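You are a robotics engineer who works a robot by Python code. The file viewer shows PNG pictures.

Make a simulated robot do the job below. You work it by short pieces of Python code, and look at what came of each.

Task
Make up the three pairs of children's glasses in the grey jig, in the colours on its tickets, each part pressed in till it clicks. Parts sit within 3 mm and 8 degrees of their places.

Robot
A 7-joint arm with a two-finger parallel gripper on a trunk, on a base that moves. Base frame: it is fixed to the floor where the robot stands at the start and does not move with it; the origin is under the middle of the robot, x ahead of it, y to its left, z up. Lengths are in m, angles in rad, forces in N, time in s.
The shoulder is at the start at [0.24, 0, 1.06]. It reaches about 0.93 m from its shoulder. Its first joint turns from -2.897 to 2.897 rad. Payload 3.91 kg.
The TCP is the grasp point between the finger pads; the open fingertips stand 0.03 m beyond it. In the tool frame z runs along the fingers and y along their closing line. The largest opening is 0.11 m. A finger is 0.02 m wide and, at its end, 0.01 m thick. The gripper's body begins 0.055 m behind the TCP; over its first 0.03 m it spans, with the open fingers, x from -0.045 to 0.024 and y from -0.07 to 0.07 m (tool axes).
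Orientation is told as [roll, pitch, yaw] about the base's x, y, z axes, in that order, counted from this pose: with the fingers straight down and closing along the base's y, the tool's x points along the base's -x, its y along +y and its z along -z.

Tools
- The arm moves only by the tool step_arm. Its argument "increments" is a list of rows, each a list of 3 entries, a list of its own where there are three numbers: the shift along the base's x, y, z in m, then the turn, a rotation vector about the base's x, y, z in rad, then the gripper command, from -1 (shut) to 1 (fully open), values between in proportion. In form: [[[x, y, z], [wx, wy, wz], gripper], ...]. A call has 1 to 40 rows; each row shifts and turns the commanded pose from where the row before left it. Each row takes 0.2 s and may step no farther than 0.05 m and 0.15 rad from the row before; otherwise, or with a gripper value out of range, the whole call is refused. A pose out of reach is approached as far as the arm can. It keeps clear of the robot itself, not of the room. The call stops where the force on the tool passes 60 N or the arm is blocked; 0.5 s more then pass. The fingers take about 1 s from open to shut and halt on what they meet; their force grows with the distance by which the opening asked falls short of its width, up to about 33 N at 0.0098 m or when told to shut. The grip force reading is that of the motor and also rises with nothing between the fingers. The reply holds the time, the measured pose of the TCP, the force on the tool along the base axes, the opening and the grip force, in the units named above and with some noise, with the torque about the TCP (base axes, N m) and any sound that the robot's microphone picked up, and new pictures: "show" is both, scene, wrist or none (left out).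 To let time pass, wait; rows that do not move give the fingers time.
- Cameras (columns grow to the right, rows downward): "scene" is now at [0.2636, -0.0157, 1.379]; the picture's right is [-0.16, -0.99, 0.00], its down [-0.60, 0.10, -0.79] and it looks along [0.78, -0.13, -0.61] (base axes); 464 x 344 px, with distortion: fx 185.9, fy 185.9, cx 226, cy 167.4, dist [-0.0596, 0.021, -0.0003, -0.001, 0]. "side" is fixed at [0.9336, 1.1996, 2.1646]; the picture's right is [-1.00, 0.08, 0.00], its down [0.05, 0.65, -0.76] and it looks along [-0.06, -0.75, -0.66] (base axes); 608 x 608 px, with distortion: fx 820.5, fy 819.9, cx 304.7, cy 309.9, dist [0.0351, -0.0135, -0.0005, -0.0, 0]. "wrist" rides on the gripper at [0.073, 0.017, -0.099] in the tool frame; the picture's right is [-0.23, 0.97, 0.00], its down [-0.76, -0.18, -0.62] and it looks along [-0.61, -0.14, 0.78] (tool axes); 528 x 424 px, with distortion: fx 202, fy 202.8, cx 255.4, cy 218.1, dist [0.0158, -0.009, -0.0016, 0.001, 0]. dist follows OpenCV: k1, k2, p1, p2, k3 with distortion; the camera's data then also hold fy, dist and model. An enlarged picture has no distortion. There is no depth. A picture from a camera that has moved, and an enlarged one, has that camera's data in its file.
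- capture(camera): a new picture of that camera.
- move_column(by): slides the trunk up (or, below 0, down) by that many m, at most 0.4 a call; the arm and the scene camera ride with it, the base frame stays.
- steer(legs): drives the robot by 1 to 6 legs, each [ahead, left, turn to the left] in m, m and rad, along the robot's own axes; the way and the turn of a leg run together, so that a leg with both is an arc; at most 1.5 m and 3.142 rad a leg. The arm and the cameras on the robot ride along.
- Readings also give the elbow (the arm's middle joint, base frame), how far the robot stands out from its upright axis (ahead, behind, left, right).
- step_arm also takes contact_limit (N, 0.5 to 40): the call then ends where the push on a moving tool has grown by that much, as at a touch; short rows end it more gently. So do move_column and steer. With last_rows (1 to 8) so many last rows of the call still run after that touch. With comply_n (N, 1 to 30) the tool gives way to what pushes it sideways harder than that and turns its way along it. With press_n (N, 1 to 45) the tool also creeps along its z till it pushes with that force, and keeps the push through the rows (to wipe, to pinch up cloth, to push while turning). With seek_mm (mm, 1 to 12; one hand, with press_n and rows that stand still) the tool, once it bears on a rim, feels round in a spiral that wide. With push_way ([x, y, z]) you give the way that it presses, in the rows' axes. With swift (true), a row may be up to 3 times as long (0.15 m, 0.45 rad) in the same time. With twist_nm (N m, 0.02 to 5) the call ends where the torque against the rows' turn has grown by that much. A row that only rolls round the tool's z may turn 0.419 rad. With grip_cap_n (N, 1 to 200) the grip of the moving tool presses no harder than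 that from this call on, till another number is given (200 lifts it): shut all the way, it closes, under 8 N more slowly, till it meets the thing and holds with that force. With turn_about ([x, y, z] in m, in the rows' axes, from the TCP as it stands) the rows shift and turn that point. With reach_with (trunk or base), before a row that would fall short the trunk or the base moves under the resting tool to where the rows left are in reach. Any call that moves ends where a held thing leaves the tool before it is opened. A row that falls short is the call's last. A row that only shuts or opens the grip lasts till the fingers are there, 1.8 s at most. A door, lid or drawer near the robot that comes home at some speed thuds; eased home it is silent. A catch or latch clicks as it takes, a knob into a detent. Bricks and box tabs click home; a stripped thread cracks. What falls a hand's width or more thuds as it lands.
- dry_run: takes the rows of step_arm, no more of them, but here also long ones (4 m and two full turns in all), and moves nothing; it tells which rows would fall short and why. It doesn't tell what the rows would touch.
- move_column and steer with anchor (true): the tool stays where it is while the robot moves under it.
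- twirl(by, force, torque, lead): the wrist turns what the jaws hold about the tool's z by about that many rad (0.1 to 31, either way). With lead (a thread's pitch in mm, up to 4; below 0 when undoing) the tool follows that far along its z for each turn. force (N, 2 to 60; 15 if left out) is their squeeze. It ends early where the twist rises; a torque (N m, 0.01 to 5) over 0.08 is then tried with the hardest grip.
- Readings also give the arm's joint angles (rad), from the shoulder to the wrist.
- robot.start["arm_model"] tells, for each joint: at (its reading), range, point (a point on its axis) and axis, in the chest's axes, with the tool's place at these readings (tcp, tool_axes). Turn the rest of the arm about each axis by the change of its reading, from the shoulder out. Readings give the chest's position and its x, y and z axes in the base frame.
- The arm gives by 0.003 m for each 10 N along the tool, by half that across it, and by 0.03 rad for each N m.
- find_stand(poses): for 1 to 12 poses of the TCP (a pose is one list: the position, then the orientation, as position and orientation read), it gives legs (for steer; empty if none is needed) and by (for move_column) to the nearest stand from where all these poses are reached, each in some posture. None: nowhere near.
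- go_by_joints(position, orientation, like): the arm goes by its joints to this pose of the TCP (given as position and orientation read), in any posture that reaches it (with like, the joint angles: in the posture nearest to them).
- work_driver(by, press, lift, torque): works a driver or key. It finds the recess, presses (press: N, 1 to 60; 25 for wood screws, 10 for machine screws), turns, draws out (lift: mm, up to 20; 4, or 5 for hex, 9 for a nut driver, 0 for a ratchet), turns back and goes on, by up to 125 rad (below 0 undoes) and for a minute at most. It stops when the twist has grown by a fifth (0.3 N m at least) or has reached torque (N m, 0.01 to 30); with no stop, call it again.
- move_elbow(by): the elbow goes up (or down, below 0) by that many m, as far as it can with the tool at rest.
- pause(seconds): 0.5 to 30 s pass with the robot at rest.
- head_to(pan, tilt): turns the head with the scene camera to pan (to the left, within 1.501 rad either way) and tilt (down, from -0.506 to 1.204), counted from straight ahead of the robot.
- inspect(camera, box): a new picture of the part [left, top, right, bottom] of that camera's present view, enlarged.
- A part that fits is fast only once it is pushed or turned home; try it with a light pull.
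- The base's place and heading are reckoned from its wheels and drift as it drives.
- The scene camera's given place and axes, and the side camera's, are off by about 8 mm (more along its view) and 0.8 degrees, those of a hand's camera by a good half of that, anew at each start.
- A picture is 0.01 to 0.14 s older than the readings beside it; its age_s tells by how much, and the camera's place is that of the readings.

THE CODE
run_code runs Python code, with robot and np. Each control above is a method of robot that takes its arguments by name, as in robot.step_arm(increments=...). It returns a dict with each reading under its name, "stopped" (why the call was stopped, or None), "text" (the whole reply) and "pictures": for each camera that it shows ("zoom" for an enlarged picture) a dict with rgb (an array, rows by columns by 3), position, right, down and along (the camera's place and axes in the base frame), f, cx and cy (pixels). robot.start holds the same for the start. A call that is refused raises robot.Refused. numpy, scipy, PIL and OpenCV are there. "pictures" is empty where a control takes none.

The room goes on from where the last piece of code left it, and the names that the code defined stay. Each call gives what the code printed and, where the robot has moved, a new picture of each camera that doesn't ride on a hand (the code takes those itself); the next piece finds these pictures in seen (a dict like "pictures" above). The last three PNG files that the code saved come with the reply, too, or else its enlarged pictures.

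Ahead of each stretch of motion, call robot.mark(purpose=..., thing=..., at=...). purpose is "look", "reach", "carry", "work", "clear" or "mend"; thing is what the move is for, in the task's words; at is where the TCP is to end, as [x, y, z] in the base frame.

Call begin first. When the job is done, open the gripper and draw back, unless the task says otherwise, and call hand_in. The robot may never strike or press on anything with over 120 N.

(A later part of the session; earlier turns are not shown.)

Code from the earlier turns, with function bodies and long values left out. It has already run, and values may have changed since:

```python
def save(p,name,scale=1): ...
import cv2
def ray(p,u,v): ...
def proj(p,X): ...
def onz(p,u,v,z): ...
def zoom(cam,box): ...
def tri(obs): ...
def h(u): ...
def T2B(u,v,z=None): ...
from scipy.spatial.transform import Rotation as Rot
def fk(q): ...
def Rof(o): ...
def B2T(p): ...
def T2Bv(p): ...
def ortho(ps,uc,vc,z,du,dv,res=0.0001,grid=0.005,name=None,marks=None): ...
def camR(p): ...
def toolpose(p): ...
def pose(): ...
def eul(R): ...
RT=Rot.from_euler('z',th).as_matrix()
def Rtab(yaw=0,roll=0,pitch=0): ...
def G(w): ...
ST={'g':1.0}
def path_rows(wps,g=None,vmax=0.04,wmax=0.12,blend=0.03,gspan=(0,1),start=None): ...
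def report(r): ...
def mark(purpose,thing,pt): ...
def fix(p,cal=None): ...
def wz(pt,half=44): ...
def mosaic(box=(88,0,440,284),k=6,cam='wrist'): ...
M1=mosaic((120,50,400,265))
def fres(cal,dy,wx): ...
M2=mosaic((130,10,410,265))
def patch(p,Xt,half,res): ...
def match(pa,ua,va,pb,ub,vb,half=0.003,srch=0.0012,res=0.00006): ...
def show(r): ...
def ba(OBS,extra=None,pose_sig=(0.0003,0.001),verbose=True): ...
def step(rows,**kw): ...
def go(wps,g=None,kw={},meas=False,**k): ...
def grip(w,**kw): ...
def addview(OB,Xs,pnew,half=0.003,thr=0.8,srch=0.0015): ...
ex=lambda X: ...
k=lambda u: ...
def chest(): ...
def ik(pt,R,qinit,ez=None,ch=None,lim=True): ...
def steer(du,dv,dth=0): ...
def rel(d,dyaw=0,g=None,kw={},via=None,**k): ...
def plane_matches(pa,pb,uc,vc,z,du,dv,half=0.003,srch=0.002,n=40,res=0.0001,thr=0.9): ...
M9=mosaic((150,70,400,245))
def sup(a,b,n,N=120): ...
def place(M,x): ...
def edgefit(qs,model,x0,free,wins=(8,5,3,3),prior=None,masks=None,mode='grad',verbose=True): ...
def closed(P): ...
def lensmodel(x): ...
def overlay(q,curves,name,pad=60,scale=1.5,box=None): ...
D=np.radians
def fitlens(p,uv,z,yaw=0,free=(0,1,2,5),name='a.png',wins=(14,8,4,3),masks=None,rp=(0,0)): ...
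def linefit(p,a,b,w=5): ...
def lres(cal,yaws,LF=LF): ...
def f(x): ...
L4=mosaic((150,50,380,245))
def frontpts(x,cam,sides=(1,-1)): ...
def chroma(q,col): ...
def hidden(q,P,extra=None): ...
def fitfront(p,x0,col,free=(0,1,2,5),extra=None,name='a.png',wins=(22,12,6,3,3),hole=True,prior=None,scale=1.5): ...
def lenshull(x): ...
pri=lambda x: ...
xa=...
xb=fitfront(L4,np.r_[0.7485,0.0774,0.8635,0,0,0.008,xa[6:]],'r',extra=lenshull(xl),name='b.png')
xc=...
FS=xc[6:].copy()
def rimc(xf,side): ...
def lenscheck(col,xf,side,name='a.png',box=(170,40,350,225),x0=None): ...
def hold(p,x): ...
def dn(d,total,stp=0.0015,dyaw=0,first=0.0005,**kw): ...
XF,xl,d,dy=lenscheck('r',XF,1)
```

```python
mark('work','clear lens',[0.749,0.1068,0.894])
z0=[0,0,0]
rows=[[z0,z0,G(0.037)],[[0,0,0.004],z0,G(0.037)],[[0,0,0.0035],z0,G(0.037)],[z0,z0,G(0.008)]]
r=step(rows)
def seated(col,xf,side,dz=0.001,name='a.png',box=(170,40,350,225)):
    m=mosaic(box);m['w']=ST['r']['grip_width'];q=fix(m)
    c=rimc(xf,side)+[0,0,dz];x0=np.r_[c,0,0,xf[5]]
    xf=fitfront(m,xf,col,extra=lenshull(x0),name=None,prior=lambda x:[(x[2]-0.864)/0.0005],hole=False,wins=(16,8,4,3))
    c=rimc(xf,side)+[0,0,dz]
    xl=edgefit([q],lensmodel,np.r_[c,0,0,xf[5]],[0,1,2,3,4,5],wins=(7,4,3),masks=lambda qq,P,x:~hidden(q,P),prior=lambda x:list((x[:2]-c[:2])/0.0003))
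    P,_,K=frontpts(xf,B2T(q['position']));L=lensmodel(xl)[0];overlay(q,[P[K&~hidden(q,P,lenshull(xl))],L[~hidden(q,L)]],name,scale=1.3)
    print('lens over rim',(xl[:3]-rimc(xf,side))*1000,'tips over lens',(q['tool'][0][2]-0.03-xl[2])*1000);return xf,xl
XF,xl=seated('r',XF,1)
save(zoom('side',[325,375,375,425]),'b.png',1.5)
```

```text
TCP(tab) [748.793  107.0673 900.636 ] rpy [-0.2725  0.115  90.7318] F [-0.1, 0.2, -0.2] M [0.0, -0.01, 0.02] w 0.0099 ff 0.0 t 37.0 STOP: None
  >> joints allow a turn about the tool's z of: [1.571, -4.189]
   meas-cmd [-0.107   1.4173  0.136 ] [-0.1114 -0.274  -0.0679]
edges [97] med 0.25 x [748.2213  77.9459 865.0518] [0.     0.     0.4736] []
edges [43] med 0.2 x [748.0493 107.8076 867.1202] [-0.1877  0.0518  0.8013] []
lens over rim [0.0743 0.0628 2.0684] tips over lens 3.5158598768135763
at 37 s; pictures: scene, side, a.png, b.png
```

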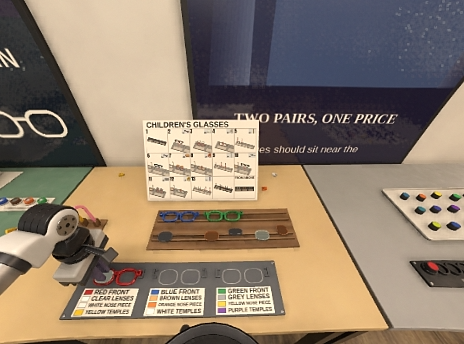

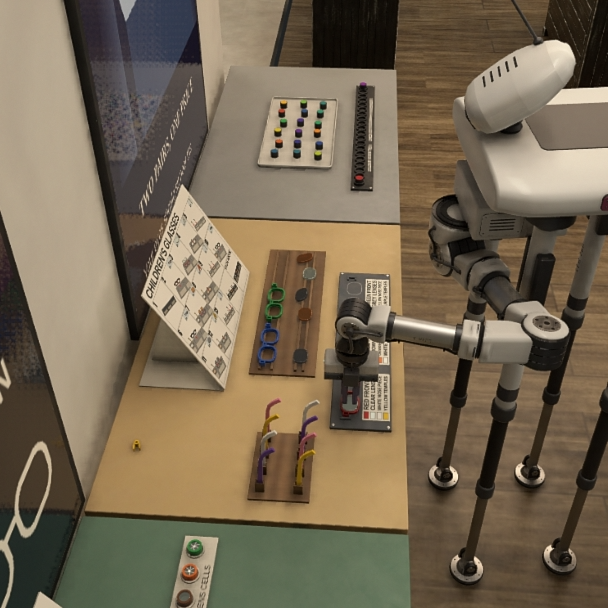

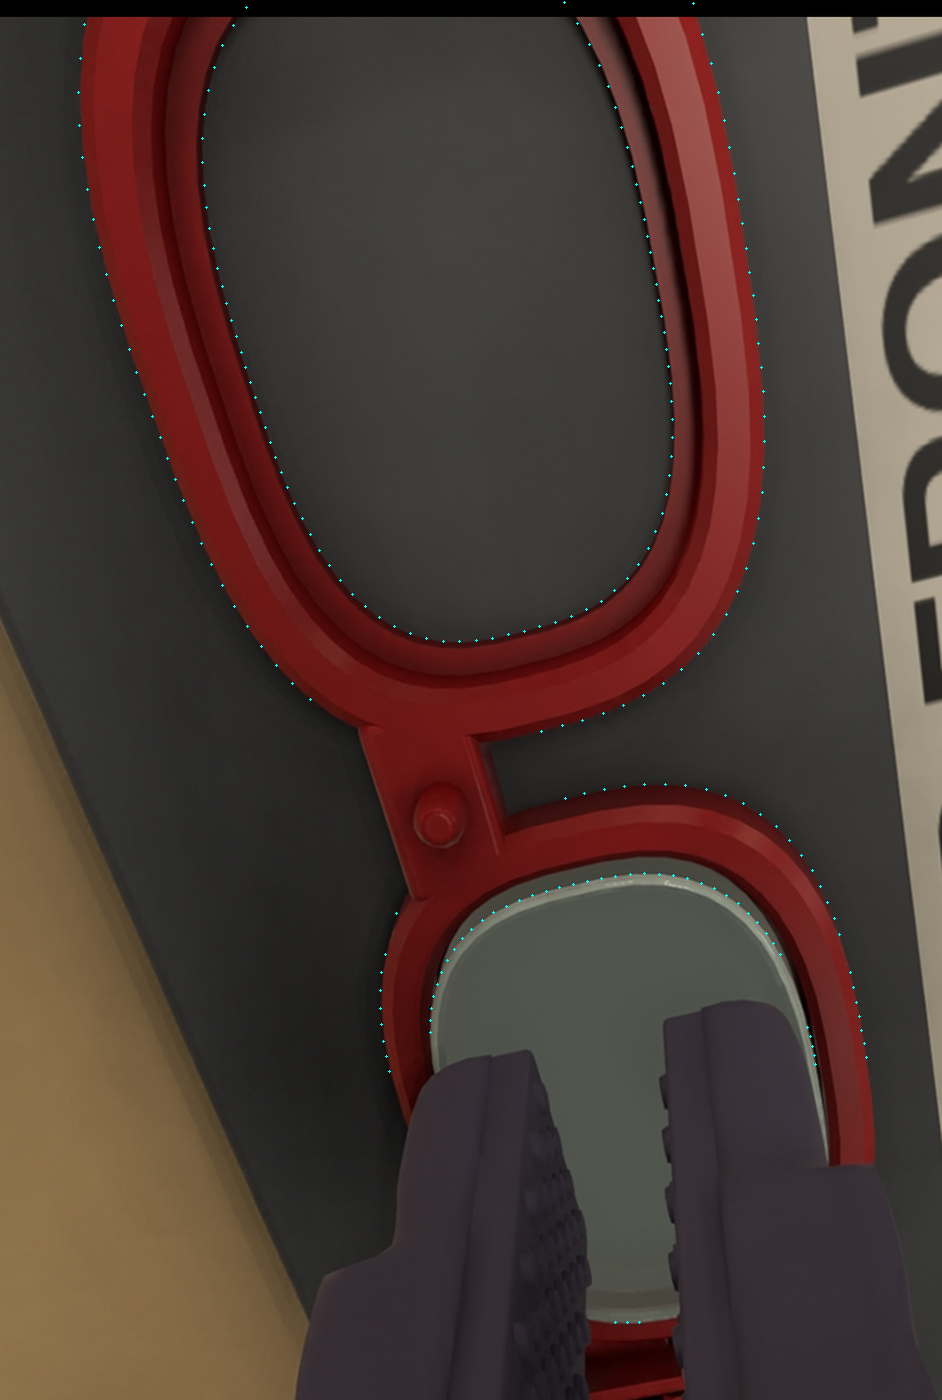

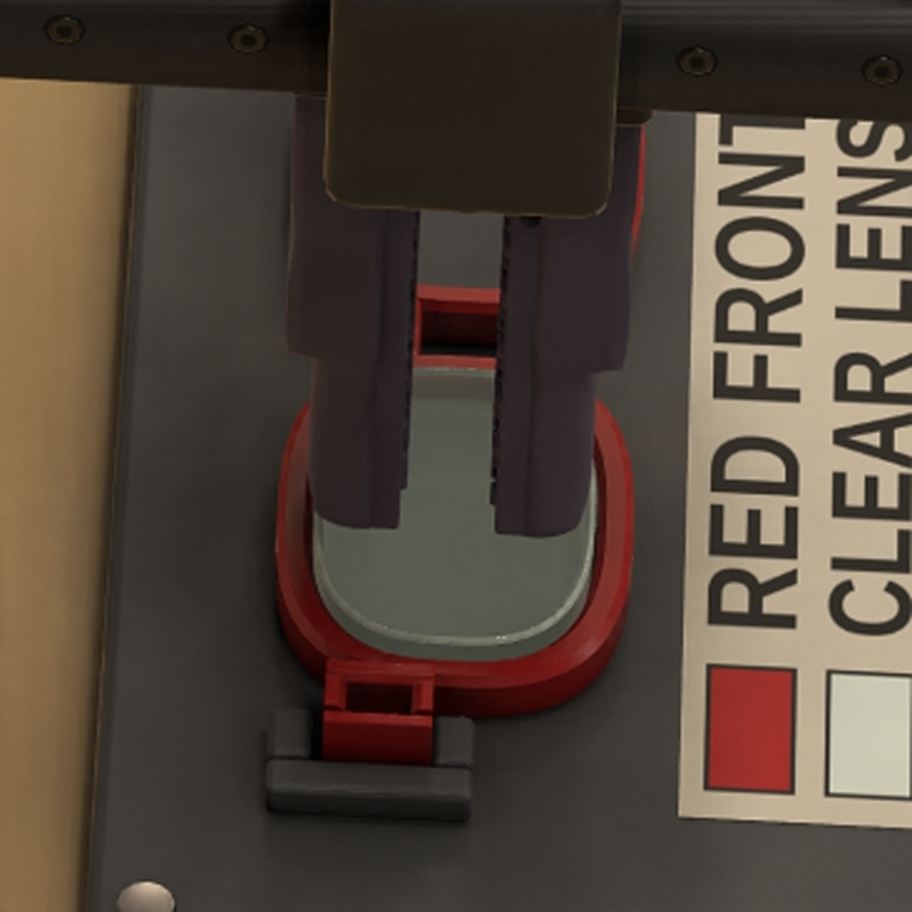

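```python
rows=[[T2Bv([-0.0005,0.0003,-0.0015]).tolist(),z0,G(0.003)]]+[[[0,0,-0.002],z0,G(0.003)]]*7
r=step(rows,contact_limit=20,grip_cap_n=200)
XF,xl=seated('r',XF,1,dz=0.0005)
save(zoom('side',[325,375,375,425]),'b.png',1.5)
```

```text
TCP(tab) [747.8977 105.8648 895.4438] rpy [-0.2765 -0.0471 90.6529] F [0.7, -0.4, 2.6] M [-0.01, 0.01, 0.0] w 0.0033 ff 0.1 t 39.2 STOP: stopped in row 8: the force on the tool changed by as much as was asked; the commanded pose now lies on the row's line, as far along as the tool got
  >> joints allow a turn about the tool's z of: [1.571, -4.363]
  >> heard: snap
  >> stopped in row 8: the force on the tool changed by as much as was asked; the commanded pose now lies on the row's line, as far along as the tool got
   meas-cmd [0. 0. 0.] [0. 0. 0.]
edges [98] med 0.24 x [747.6748  76.3512 864.1909] [0.     0.     0.3679] []
edges [46] med 0.2 x [747.3538 106.0729 865.3174] [ 0.2243 -0.0791  0.5194] []
lens over rim [-0.1296 -0.0777  1.1265] tips over lens 0.1263437437233339
at 39 s; pictures: scene, side, a.png, b.png
```

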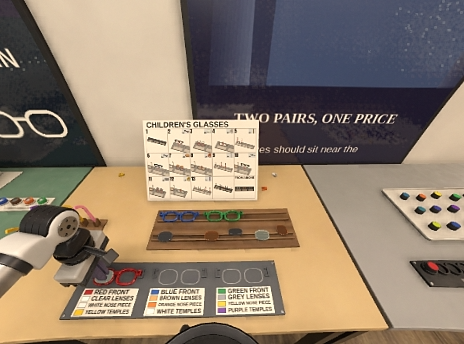

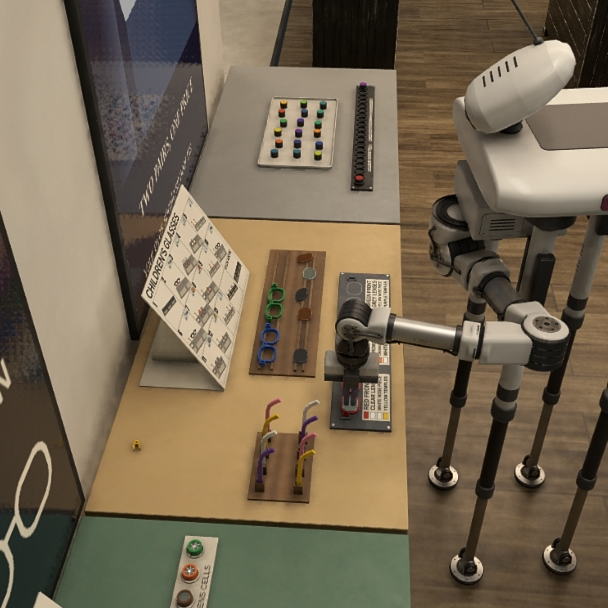

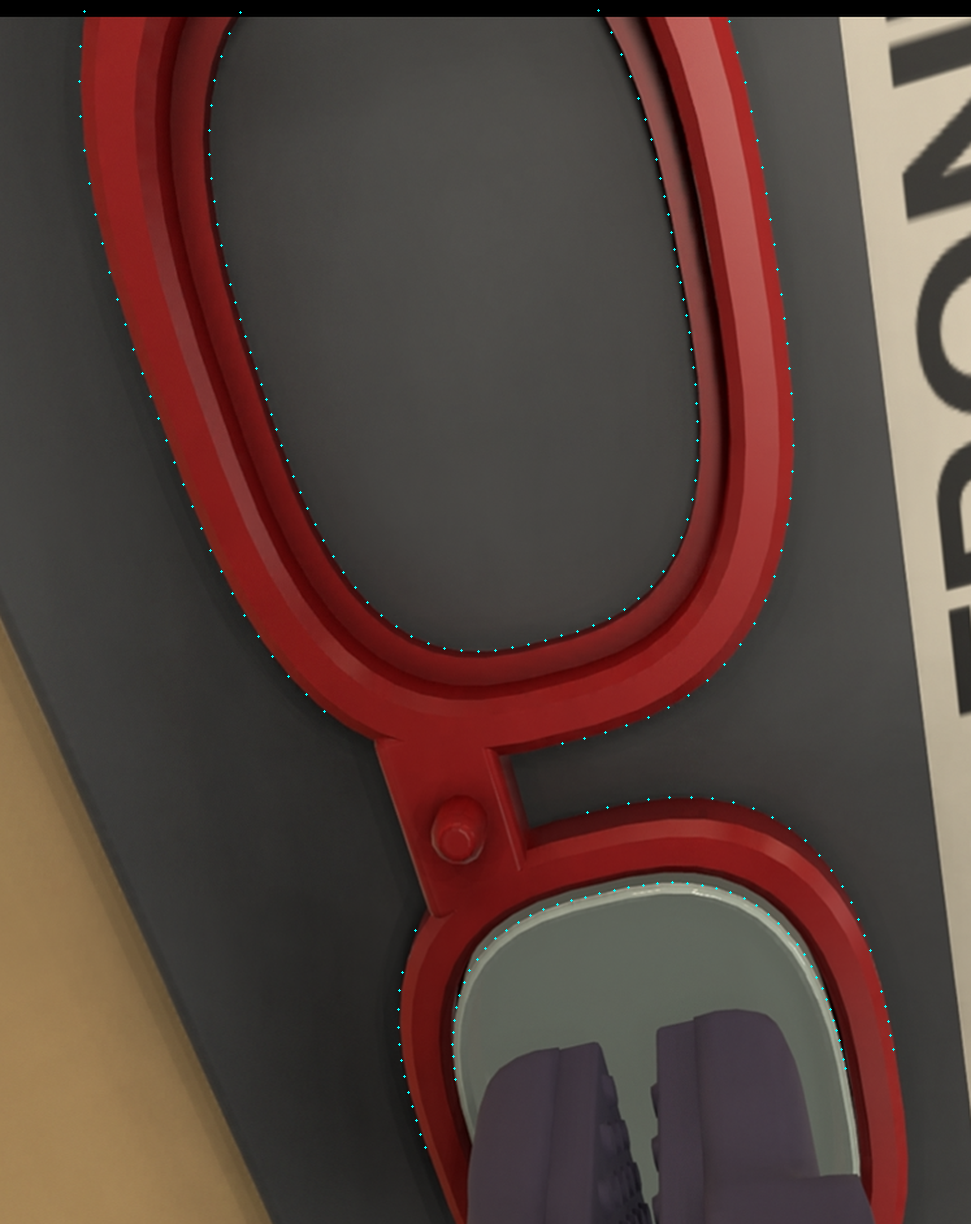

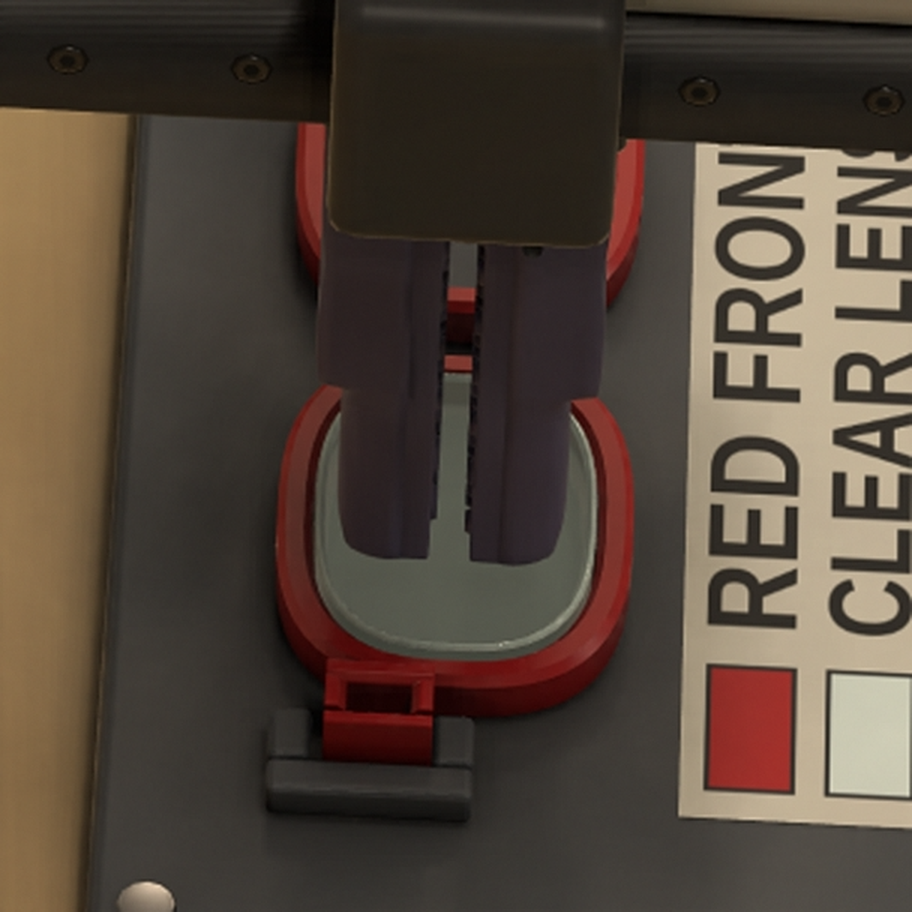

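```python
mark('reach','clear lens',[0.8698,-0.3336,0.8956])
p=B2T(ST['cmd'][0])
r=go([(p+[0,0,0.03],None),([0.862,-0.31,0.93],Rtab(D(89))),([0.8695,-0.3336,0.911],None)],g=G(0.042),blend=0.015,gspan=(0.15,1))
L5=mosaic((150,40,350,225))
t,R=pose();x=fitlens(L5,np.array([0.8698,-0.3336,0.868]),0,D(-1),wins=(30,14,8,4,3),name=None);overlay(fix(L5),[lensmodel(x)[0]],'a.png',pad=400,scale=1)
```

```text
TCP(tab) [ 869.2584 -332.5892  910.3102] rpy [ 0.0479 -0.1758 89.2446] F [1.1, 0.7, 0.1] M [0.02, -0.02, 0.02] w 0.0416 ff 0.1 t 42.6 STOP: None
  >> joints allow a turn about the tool's z of: [2.793, -3.142]
   meas-cmd [-0.2416  1.0108 -0.6898] [0.1765 0.0452 0.2447]
edges [120] med 0.25 x [ 868.4845 -333.288   868.4389] [ 0.      0.     -0.9818] []
lens-TCP [ -0.7739  -0.6988 -41.8713]
at 43 s; pictures: scene, side, a.png
```

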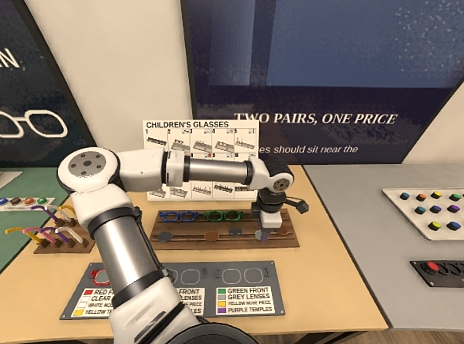

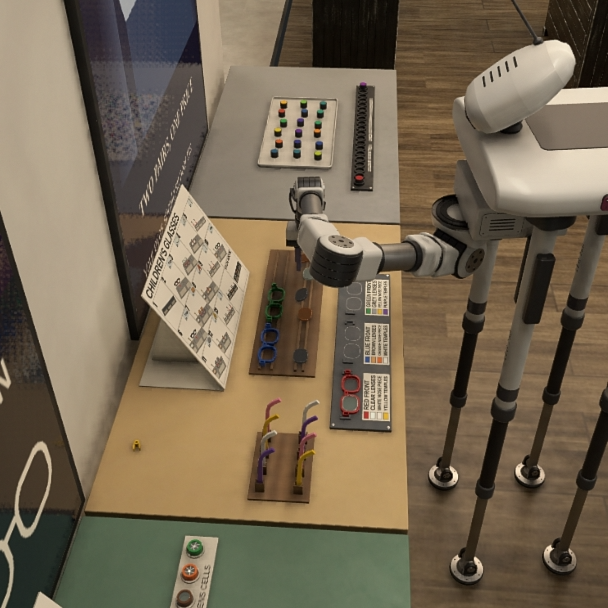

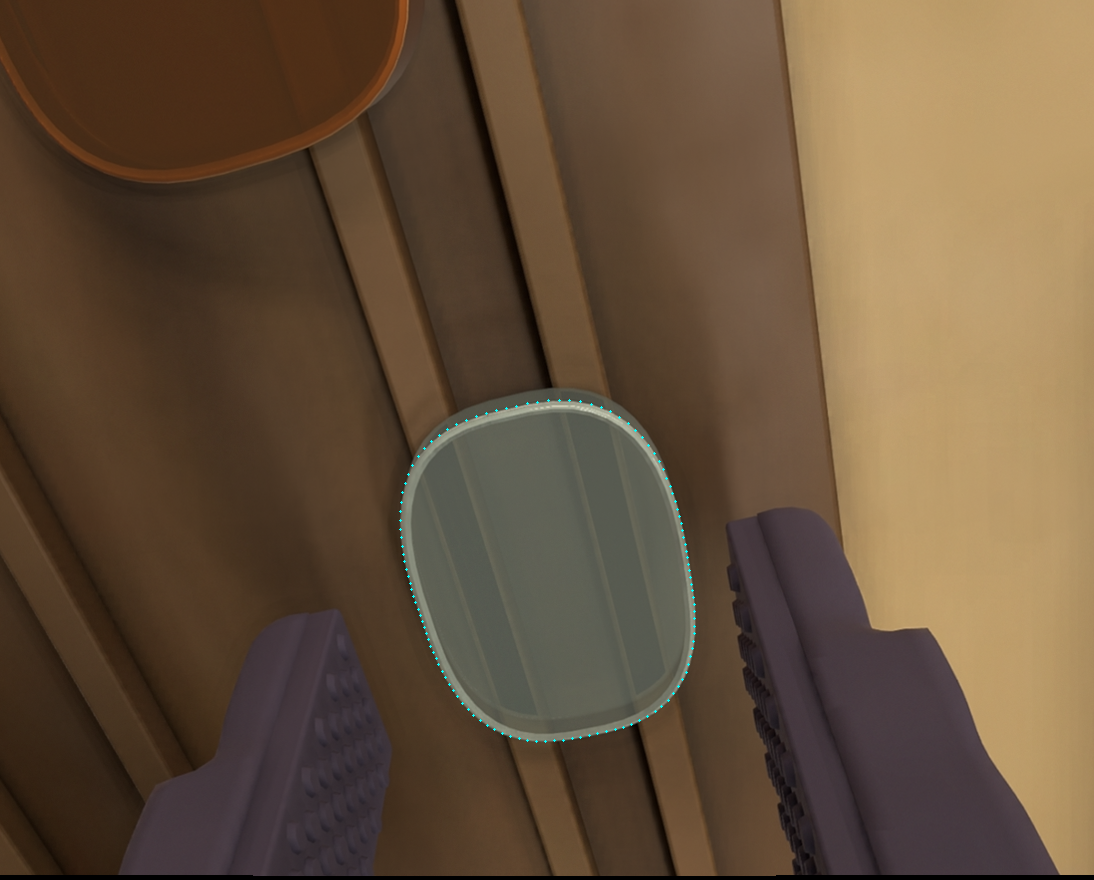

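```python
BR=mosaic((90,0,270,110))
r=rel([-0.0008,-0.0005,-0.0146],-0.2,g=G(0.039),vmax=0.008)
m=mosaic((180,120,340,225));t,R=pose();x=fitlens(m,B2T(t)+[0,0,-0.0275],0,D(-1),name=None)
off=x[:3]-B2T(t)
if abs(off[0])<0.0015 and abs(off[1])<0.002 and -0.0283<off[2]<-0.0268:
    r=grip(0,grip_cap_n=14)
    m=mosaic((180,120,340,225));t,R=pose();x=fitlens(m,B2T(t)+[0,off[1],off[2]],0,D(-1),free=range(6),wins=(8,4,3));hold(m,x)
```

```text
TCP(tab) [ 869.6504 -333.1169  896.0049] rpy [ 0.0815  0.2921 88.6644] F [-1.0, 0.1, -0.3] M [0.02, 0.01, 0.01] w 0.0395 ff 0.0 t 44.0 STOP: None
  >> joints allow a turn about the tool's z of: [2.793, -3.142]
   meas-cmd [ 0.9504  0.9831 -0.3951] [-0.2903  0.088  -0.1358]
edges [106] med 0.22 x [ 869.6951 -334.149   867.7482] [ 0.      0.     -1.1927] []
lens-TCP [  0.0446  -1.0321 -28.2566]
TCP(tab) [ 869.7432 -333.0971  895.9076] rpy [ 0.0847  0.2893 88.6651] F [1.0, -0.2, -0.3] M [0.02, -0.01, -0.01] w 0.0316 ff 12.0 t 45.2 STOP: None
  >> mean force: [-0.15, 0.01, -0.04]
  >> joints allow a turn about the tool's z of: [2.793, -3.142]
   meas-cmd [ 1.0432  1.0029 -0.4924] [-0.2873  0.0911 -0.1351]
edges [94] med 0.21 x [ 869.6627 -334.0654  867.7447] [ 0.0075  0.1919 -1.4209] []
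lens-TCP [ -0.0804  -0.9683 -28.1628]
at 45 s; pictures: scene, side, a.png
```

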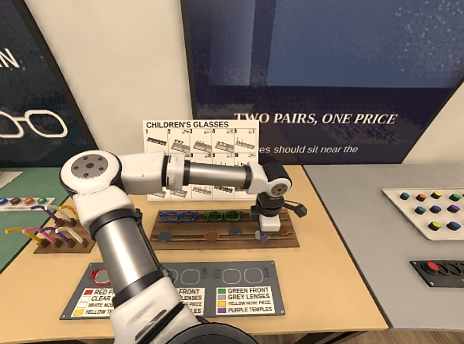

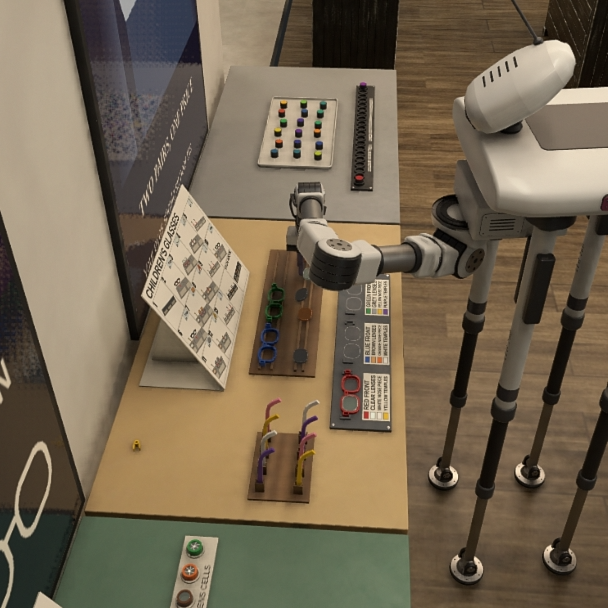

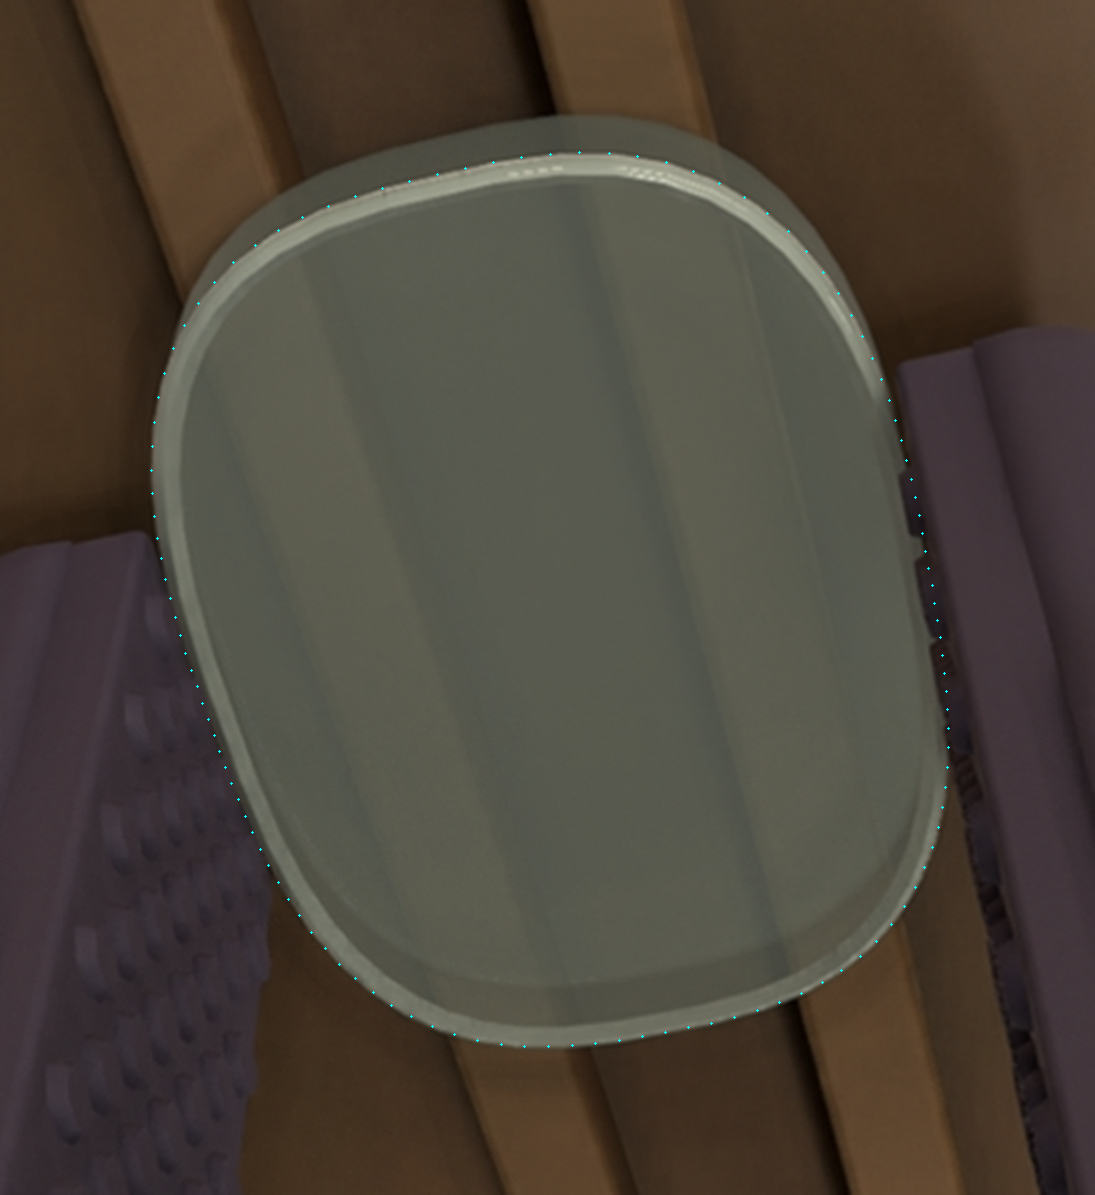

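```python
def carry(wps,last,g=None,n=3,kw={},**k):
    """flowing path, then a short slow straight end"""
    rows=path_rows([(T2Bv(p),R) for p,R in wps],g,start=ST['cmd'],**k)
    rows+=[[(T2Bv(np.array(last,float))/n).tolist(),[0,0,0],rows[-1][2]]]*n
    return step(rows,**kw)
mark('carry','clear lens',[0.7486,0.0486,0.894])
p=B2T(ST['cmd'][0])
r=carry([(p+[0,0,0.028],None),([0.755,0.035,0.925],Rtab(D(90.6))),([0.7482,0.0476,0.9095],None)],[0,0,-0.007],blend=0.015)
XF,xl,d,dy=lenscheck('r',XF,-1,box=(170,70,350,265))
```

```text
TCP(tab) [749.3162  47.6795 901.9377] rpy [-0.0924  0.1494 90.682 ] F [-0.1, 0.6, -0.3] M [0.01, 0.01, 0.02] w 0.0316 ff 12.7 t 48.9 STOP: None
  >> joints allow a turn about the tool's z of: [1.745, -3.142]
   meas-cmd [ 1.1162  0.0795 -0.5623] [-0.1483 -0.0941  0.0821]
edges [100] med 0.18 x [749.339   46.8323 873.7291] [ 0.1688 -0.1797  0.6724] []
lens-TCP [  0.0228  -0.8472 -28.2086]
edges [75] med 0.22 x [749.3149  76.3925 864.0584] [0.     0.     0.5209] []
rim-lens [ 0.2469 -0.2385 -9.6707] dyaw -0.15145909887421283
at 49 s; pictures: scene, side, a.png
```

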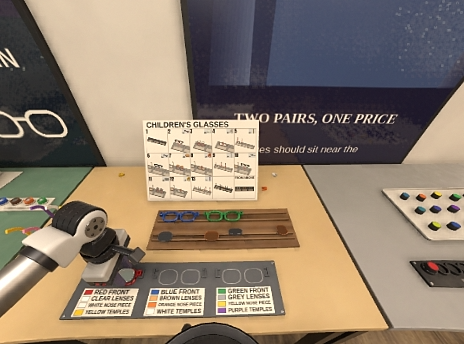

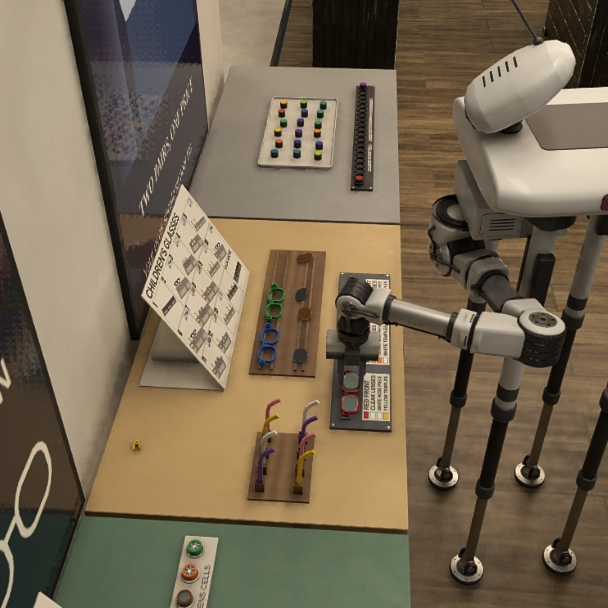

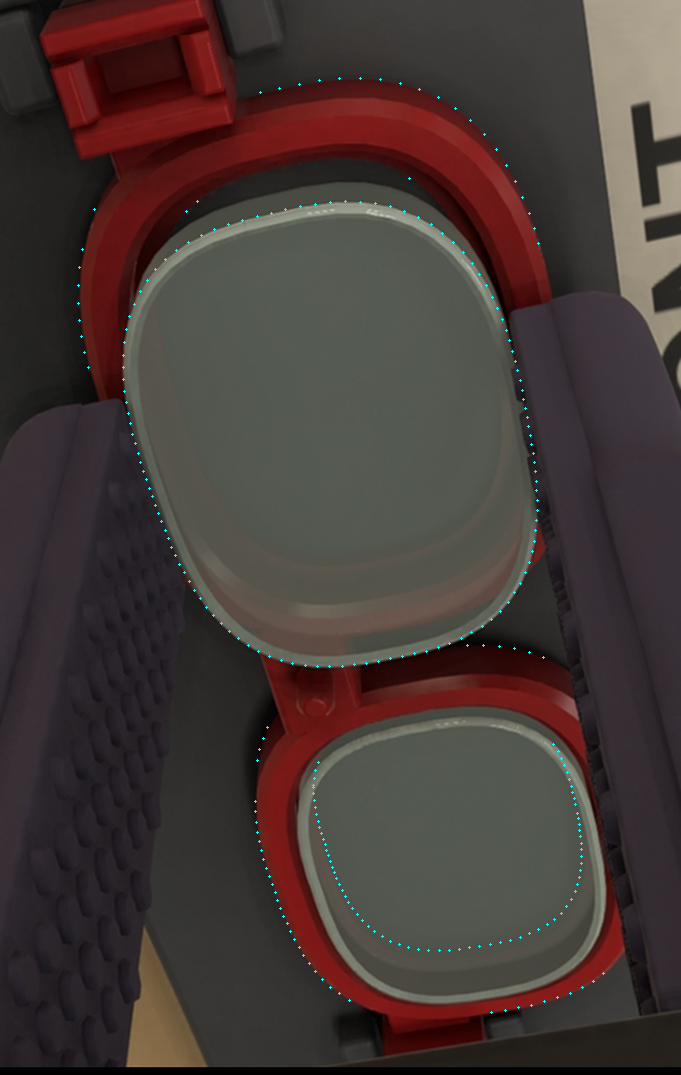

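```python
mark('work','clear lens',[0.7495,0.0475,0.8945])
r=dn([0.0002,-0.0002],0.0085,stp=0.002,first=0.0015,contact_limit=4)
XF,xl,d,dy=lenscheck('r',XF,-1,box=(170,70,350,265))
```

```text
TCP(tab) [747.9119  48.6542 894.745 ] rpy [ 0.0132  0.1187 90.6616] F [-0.5, -0.5, 0.8] M [-0.01, -0.03, -0.01] w 0.0316 ff 12.1 t 50.2 STOP: None
  >> joints allow a turn about the tool's z of: [1.745, -3.665]
   meas-cmd [-0.4881  1.2542  0.745 ] [-0.1189  0.0119  0.0616]
edges [103] med 0.25 x [747.8831  47.8728 866.4253] [ 0.2856 -0.1123  0.723 ] []
lens-TCP [ -0.0287  -0.7813 -28.3197]
edges [77] med 0.25 x [747.816   77.149  864.5169] [0.     0.     0.4857] []
rim-lens [ 0.1855 -0.5228 -1.9085] dyaw -0.2373392716220195
at 50 s; pictures: scene, side, a.png
```

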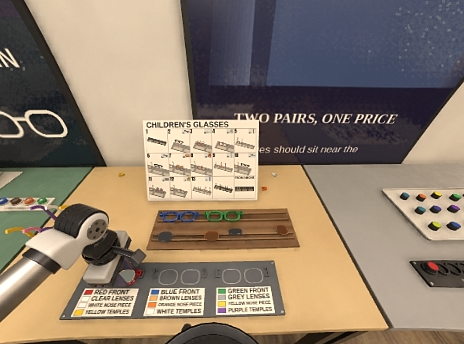

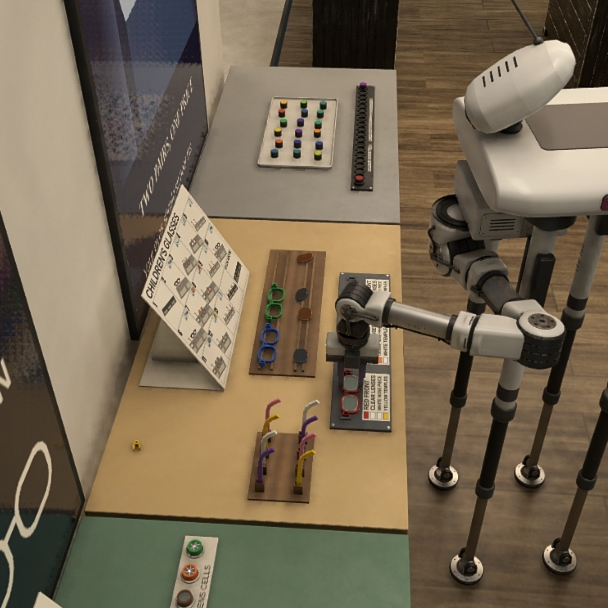

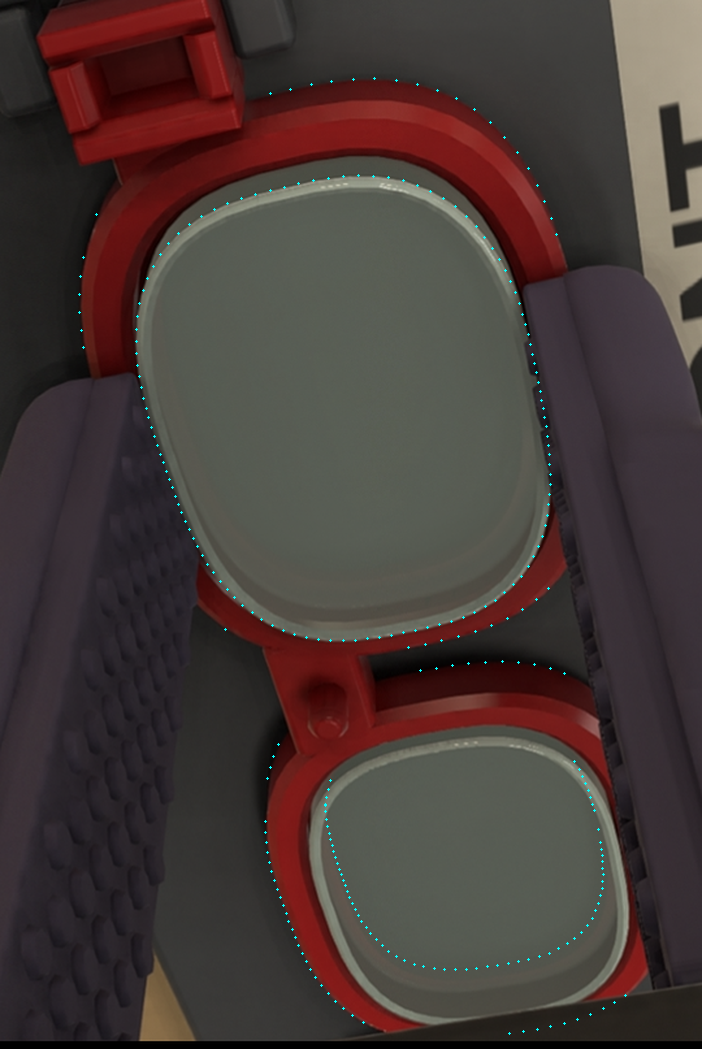

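```python
def presslens(d=(0,0)):
    rows=[[z0,z0,G(0.037)],[[0,0,0.004],z0,G(0.037)],[T2Bv([d[0],d[1],0.003]).tolist(),z0,G(0.037)],[z0,z0,G(0.003)]]
    step(rows,grip_cap_n=200)
    return step([[[0,0,-0.0022],z0,G(0.003)]]*8,contact_limit=20)
mark('work','clear lens',[0.748,0.0478,0.8955])
r=presslens((0,-0.0008))
XF,xl=seated('r',XF,-1,dz=0.001,box=(170,70,350,265))
save(zoom('side',[322,362,382,422]),'b.png',1.5)
```

```text
TCP(tab) [749.3801  47.6277 900.6242] rpy [-0.054   0.0722 90.6788] F [0.4, -0.2, 0.1] M [-0.01, -0.01, 0.02] w 0.0036 ff 0.0 t 52.2 STOP: None
  >> joints allow a turn about the tool's z of: [1.745, -3.142]
   meas-cmd [ 0.9801  1.0277 -0.3758] [-0.0716 -0.0548  0.0788]
TCP(tab) [749.4975  47.2838 895.5583] rpy [-0.1362  0.1436 90.6443] F [0.9, -0.2, 4.3] M [0.02, 0.01, -0.03] w 0.0036 ff 0.0 t 54.2 STOP: stopped in row 8: the force on the tool changed by as much as was asked; the commanded pose now lies on the row's line, as far along as the tool got
  >> joints allow a turn about the tool's z of: [1.745, -3.491]
  >> heard: snap
  >> stopped in row 8: the force on the tool changed by as much as was asked; the commanded pose now lies on the row's line, as far along as the tool got
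   meas-cmd [0. 0. 0.] [0. 0. 0.]
edges [39] med 0.22 x [748.5834  76.2918 864.7512] [0.     0.     0.9295] []
edges [50] med 0.18 x [749.0797  46.5188 865.1778] [-0.5584 -0.258   0.4841] []
lens over rim [0.0128 0.0231 0.4266] tips over lens 0.3805612868997832
at 54 s; pictures: scene, side, a.png, b.png
```

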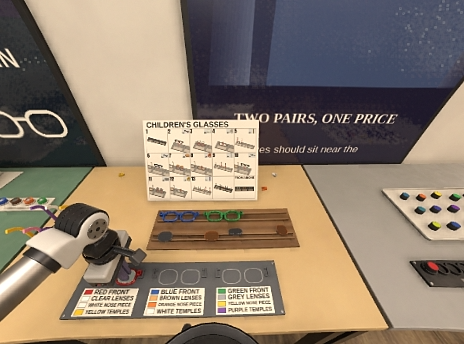

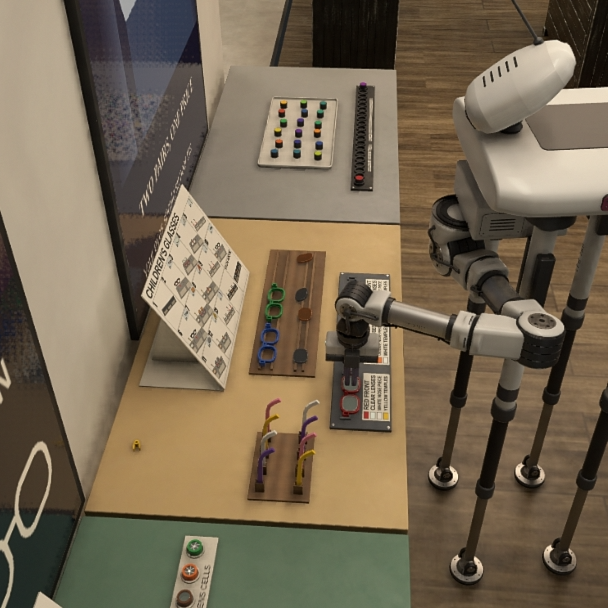

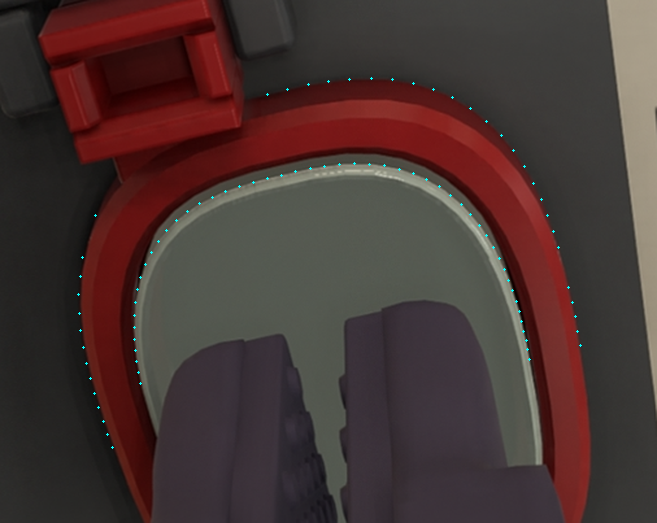

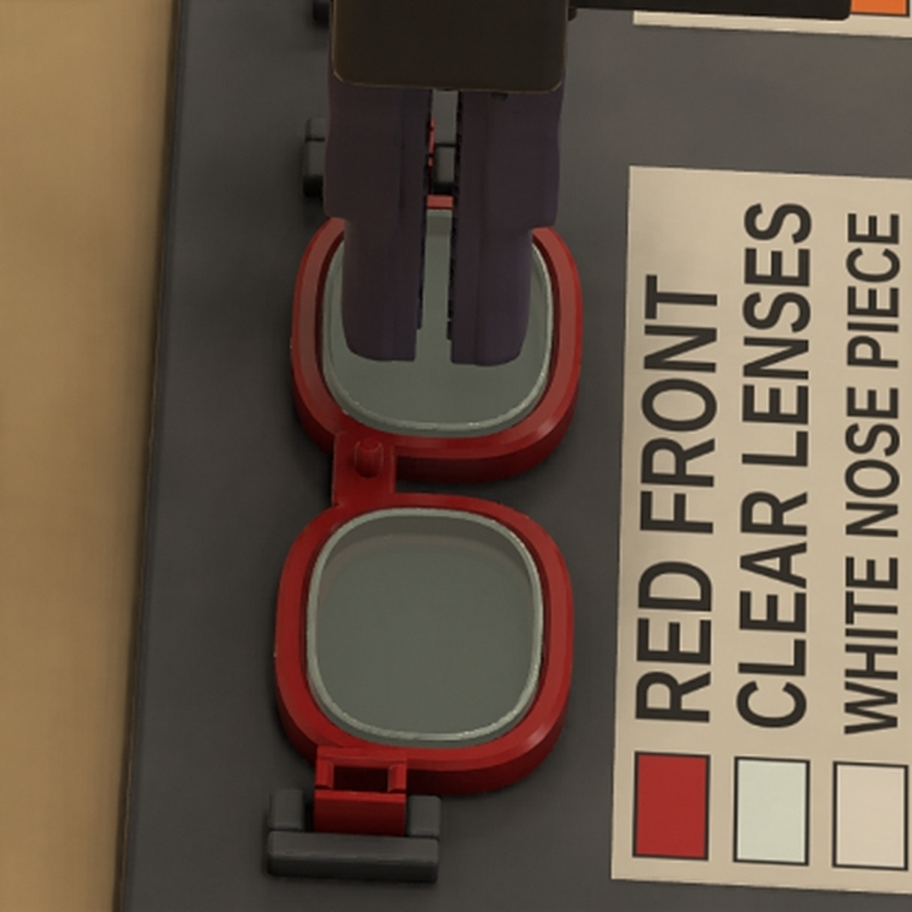

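```python
SC=mosaic((235,110,312,255),cam='scene');save(SC,'a.png',1.6)
q=fix(M1);print('orange hole',B2T(onz(q,810,1244,0.860))*1000,'card corner',B2T(onz(q,929,1038,0.856))*1000,'rack corner',B2T(onz(q,79,266,0.857))*1000)
ortho(q,1.075,-0.37,0.860,0.06,0.08,res=0.0001,name='b.png');
print(SC['rgb'].shape)
```

```text
orange hole [1088.0275 -385.8994  860.    ] card corner [1025.5009 -341.3537  856.    ] rack corner [ 834.9588 -445.4035  857.    ]
(870, 462, 3)
at 54 s; pictures: a.png, b.png
```

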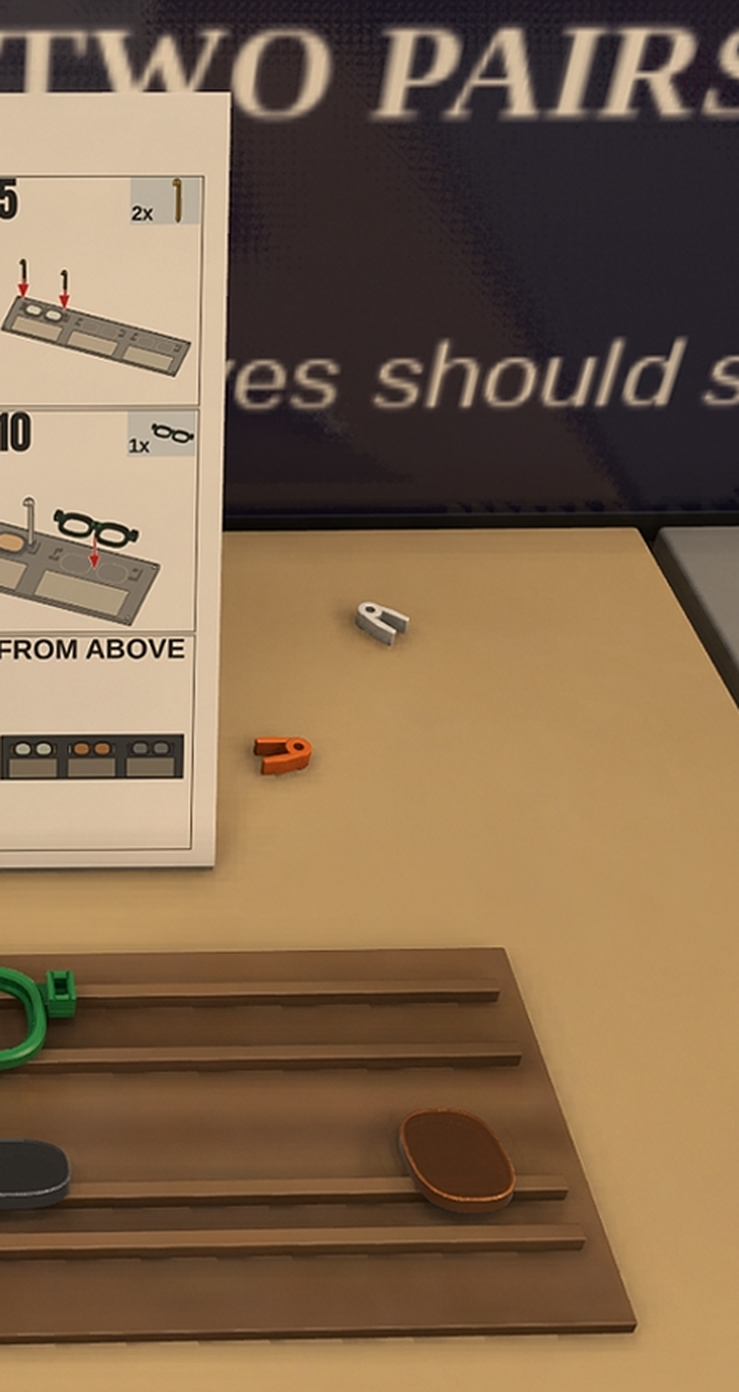

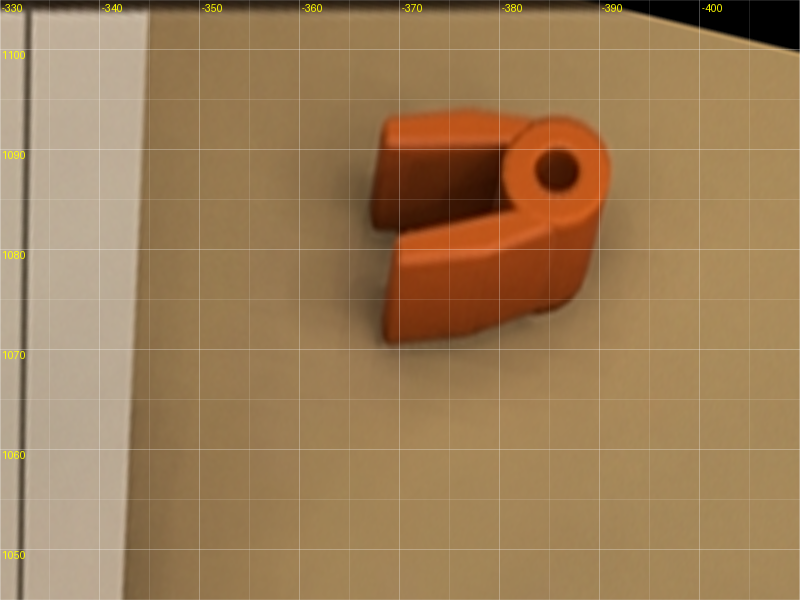

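```python
k6=lambda u:(u+.5)/1.6-.5
S_=lambda u,v,z:B2T(onz(SC,k6(u),k6(v),z))
o=S_(299,747,0.860);offs=np.array([1.0870,-0.3857,0.860])-o;print('offs',offs*1000,'card',(S_(214,863,0.856)+offs)*1000,'rack',(S_(636,1325,0.857)+offs)*1000)
wh=S_(369,609,0.860)+offs;l1=S_(394,632,0.860)+offs;l2=S_(408,621,0.860)+offs;print(wh*1000,l1*1000,l2*1000)
dv=(l1+l2)/2-wh;print('legs az',np.degrees(np.arctan2(dv[1],dv[0])),np.linalg.norm(dv))
# card's top right corner on the plane of its right edge
d=B2T(ray(SC,k6(230),k6(93)));c0=B2T(SC['position'])+offs;print('card top',c0+d*(-0.3415-c0[1])/d[1])
print('table back',S_(400,529,0.852)+offs,'shoulder',B2T(chest()[0]+[0.1,0,0]))
```

```text
offs [-1.3306 -6.4092  0.    ] card [1026.6079 -341.9441  856.    ] rack [ 835.6186 -443.4519  857.    ]
[1176.9013 -434.1204  860.    ] [1160.5454 -441.8769  860.    ] [1168.17   -449.9431  860.    ]
legs az -136.77494921704027 0.017214462692594145
card top [ 1.1655 -0.3415  1.1134]
table back [ 1.2481 -0.4658  0.852 ] shoulder [ 0.5256 -0.2022  1.0601]
at 54 s; pictures: none, as the robot has not moved
```

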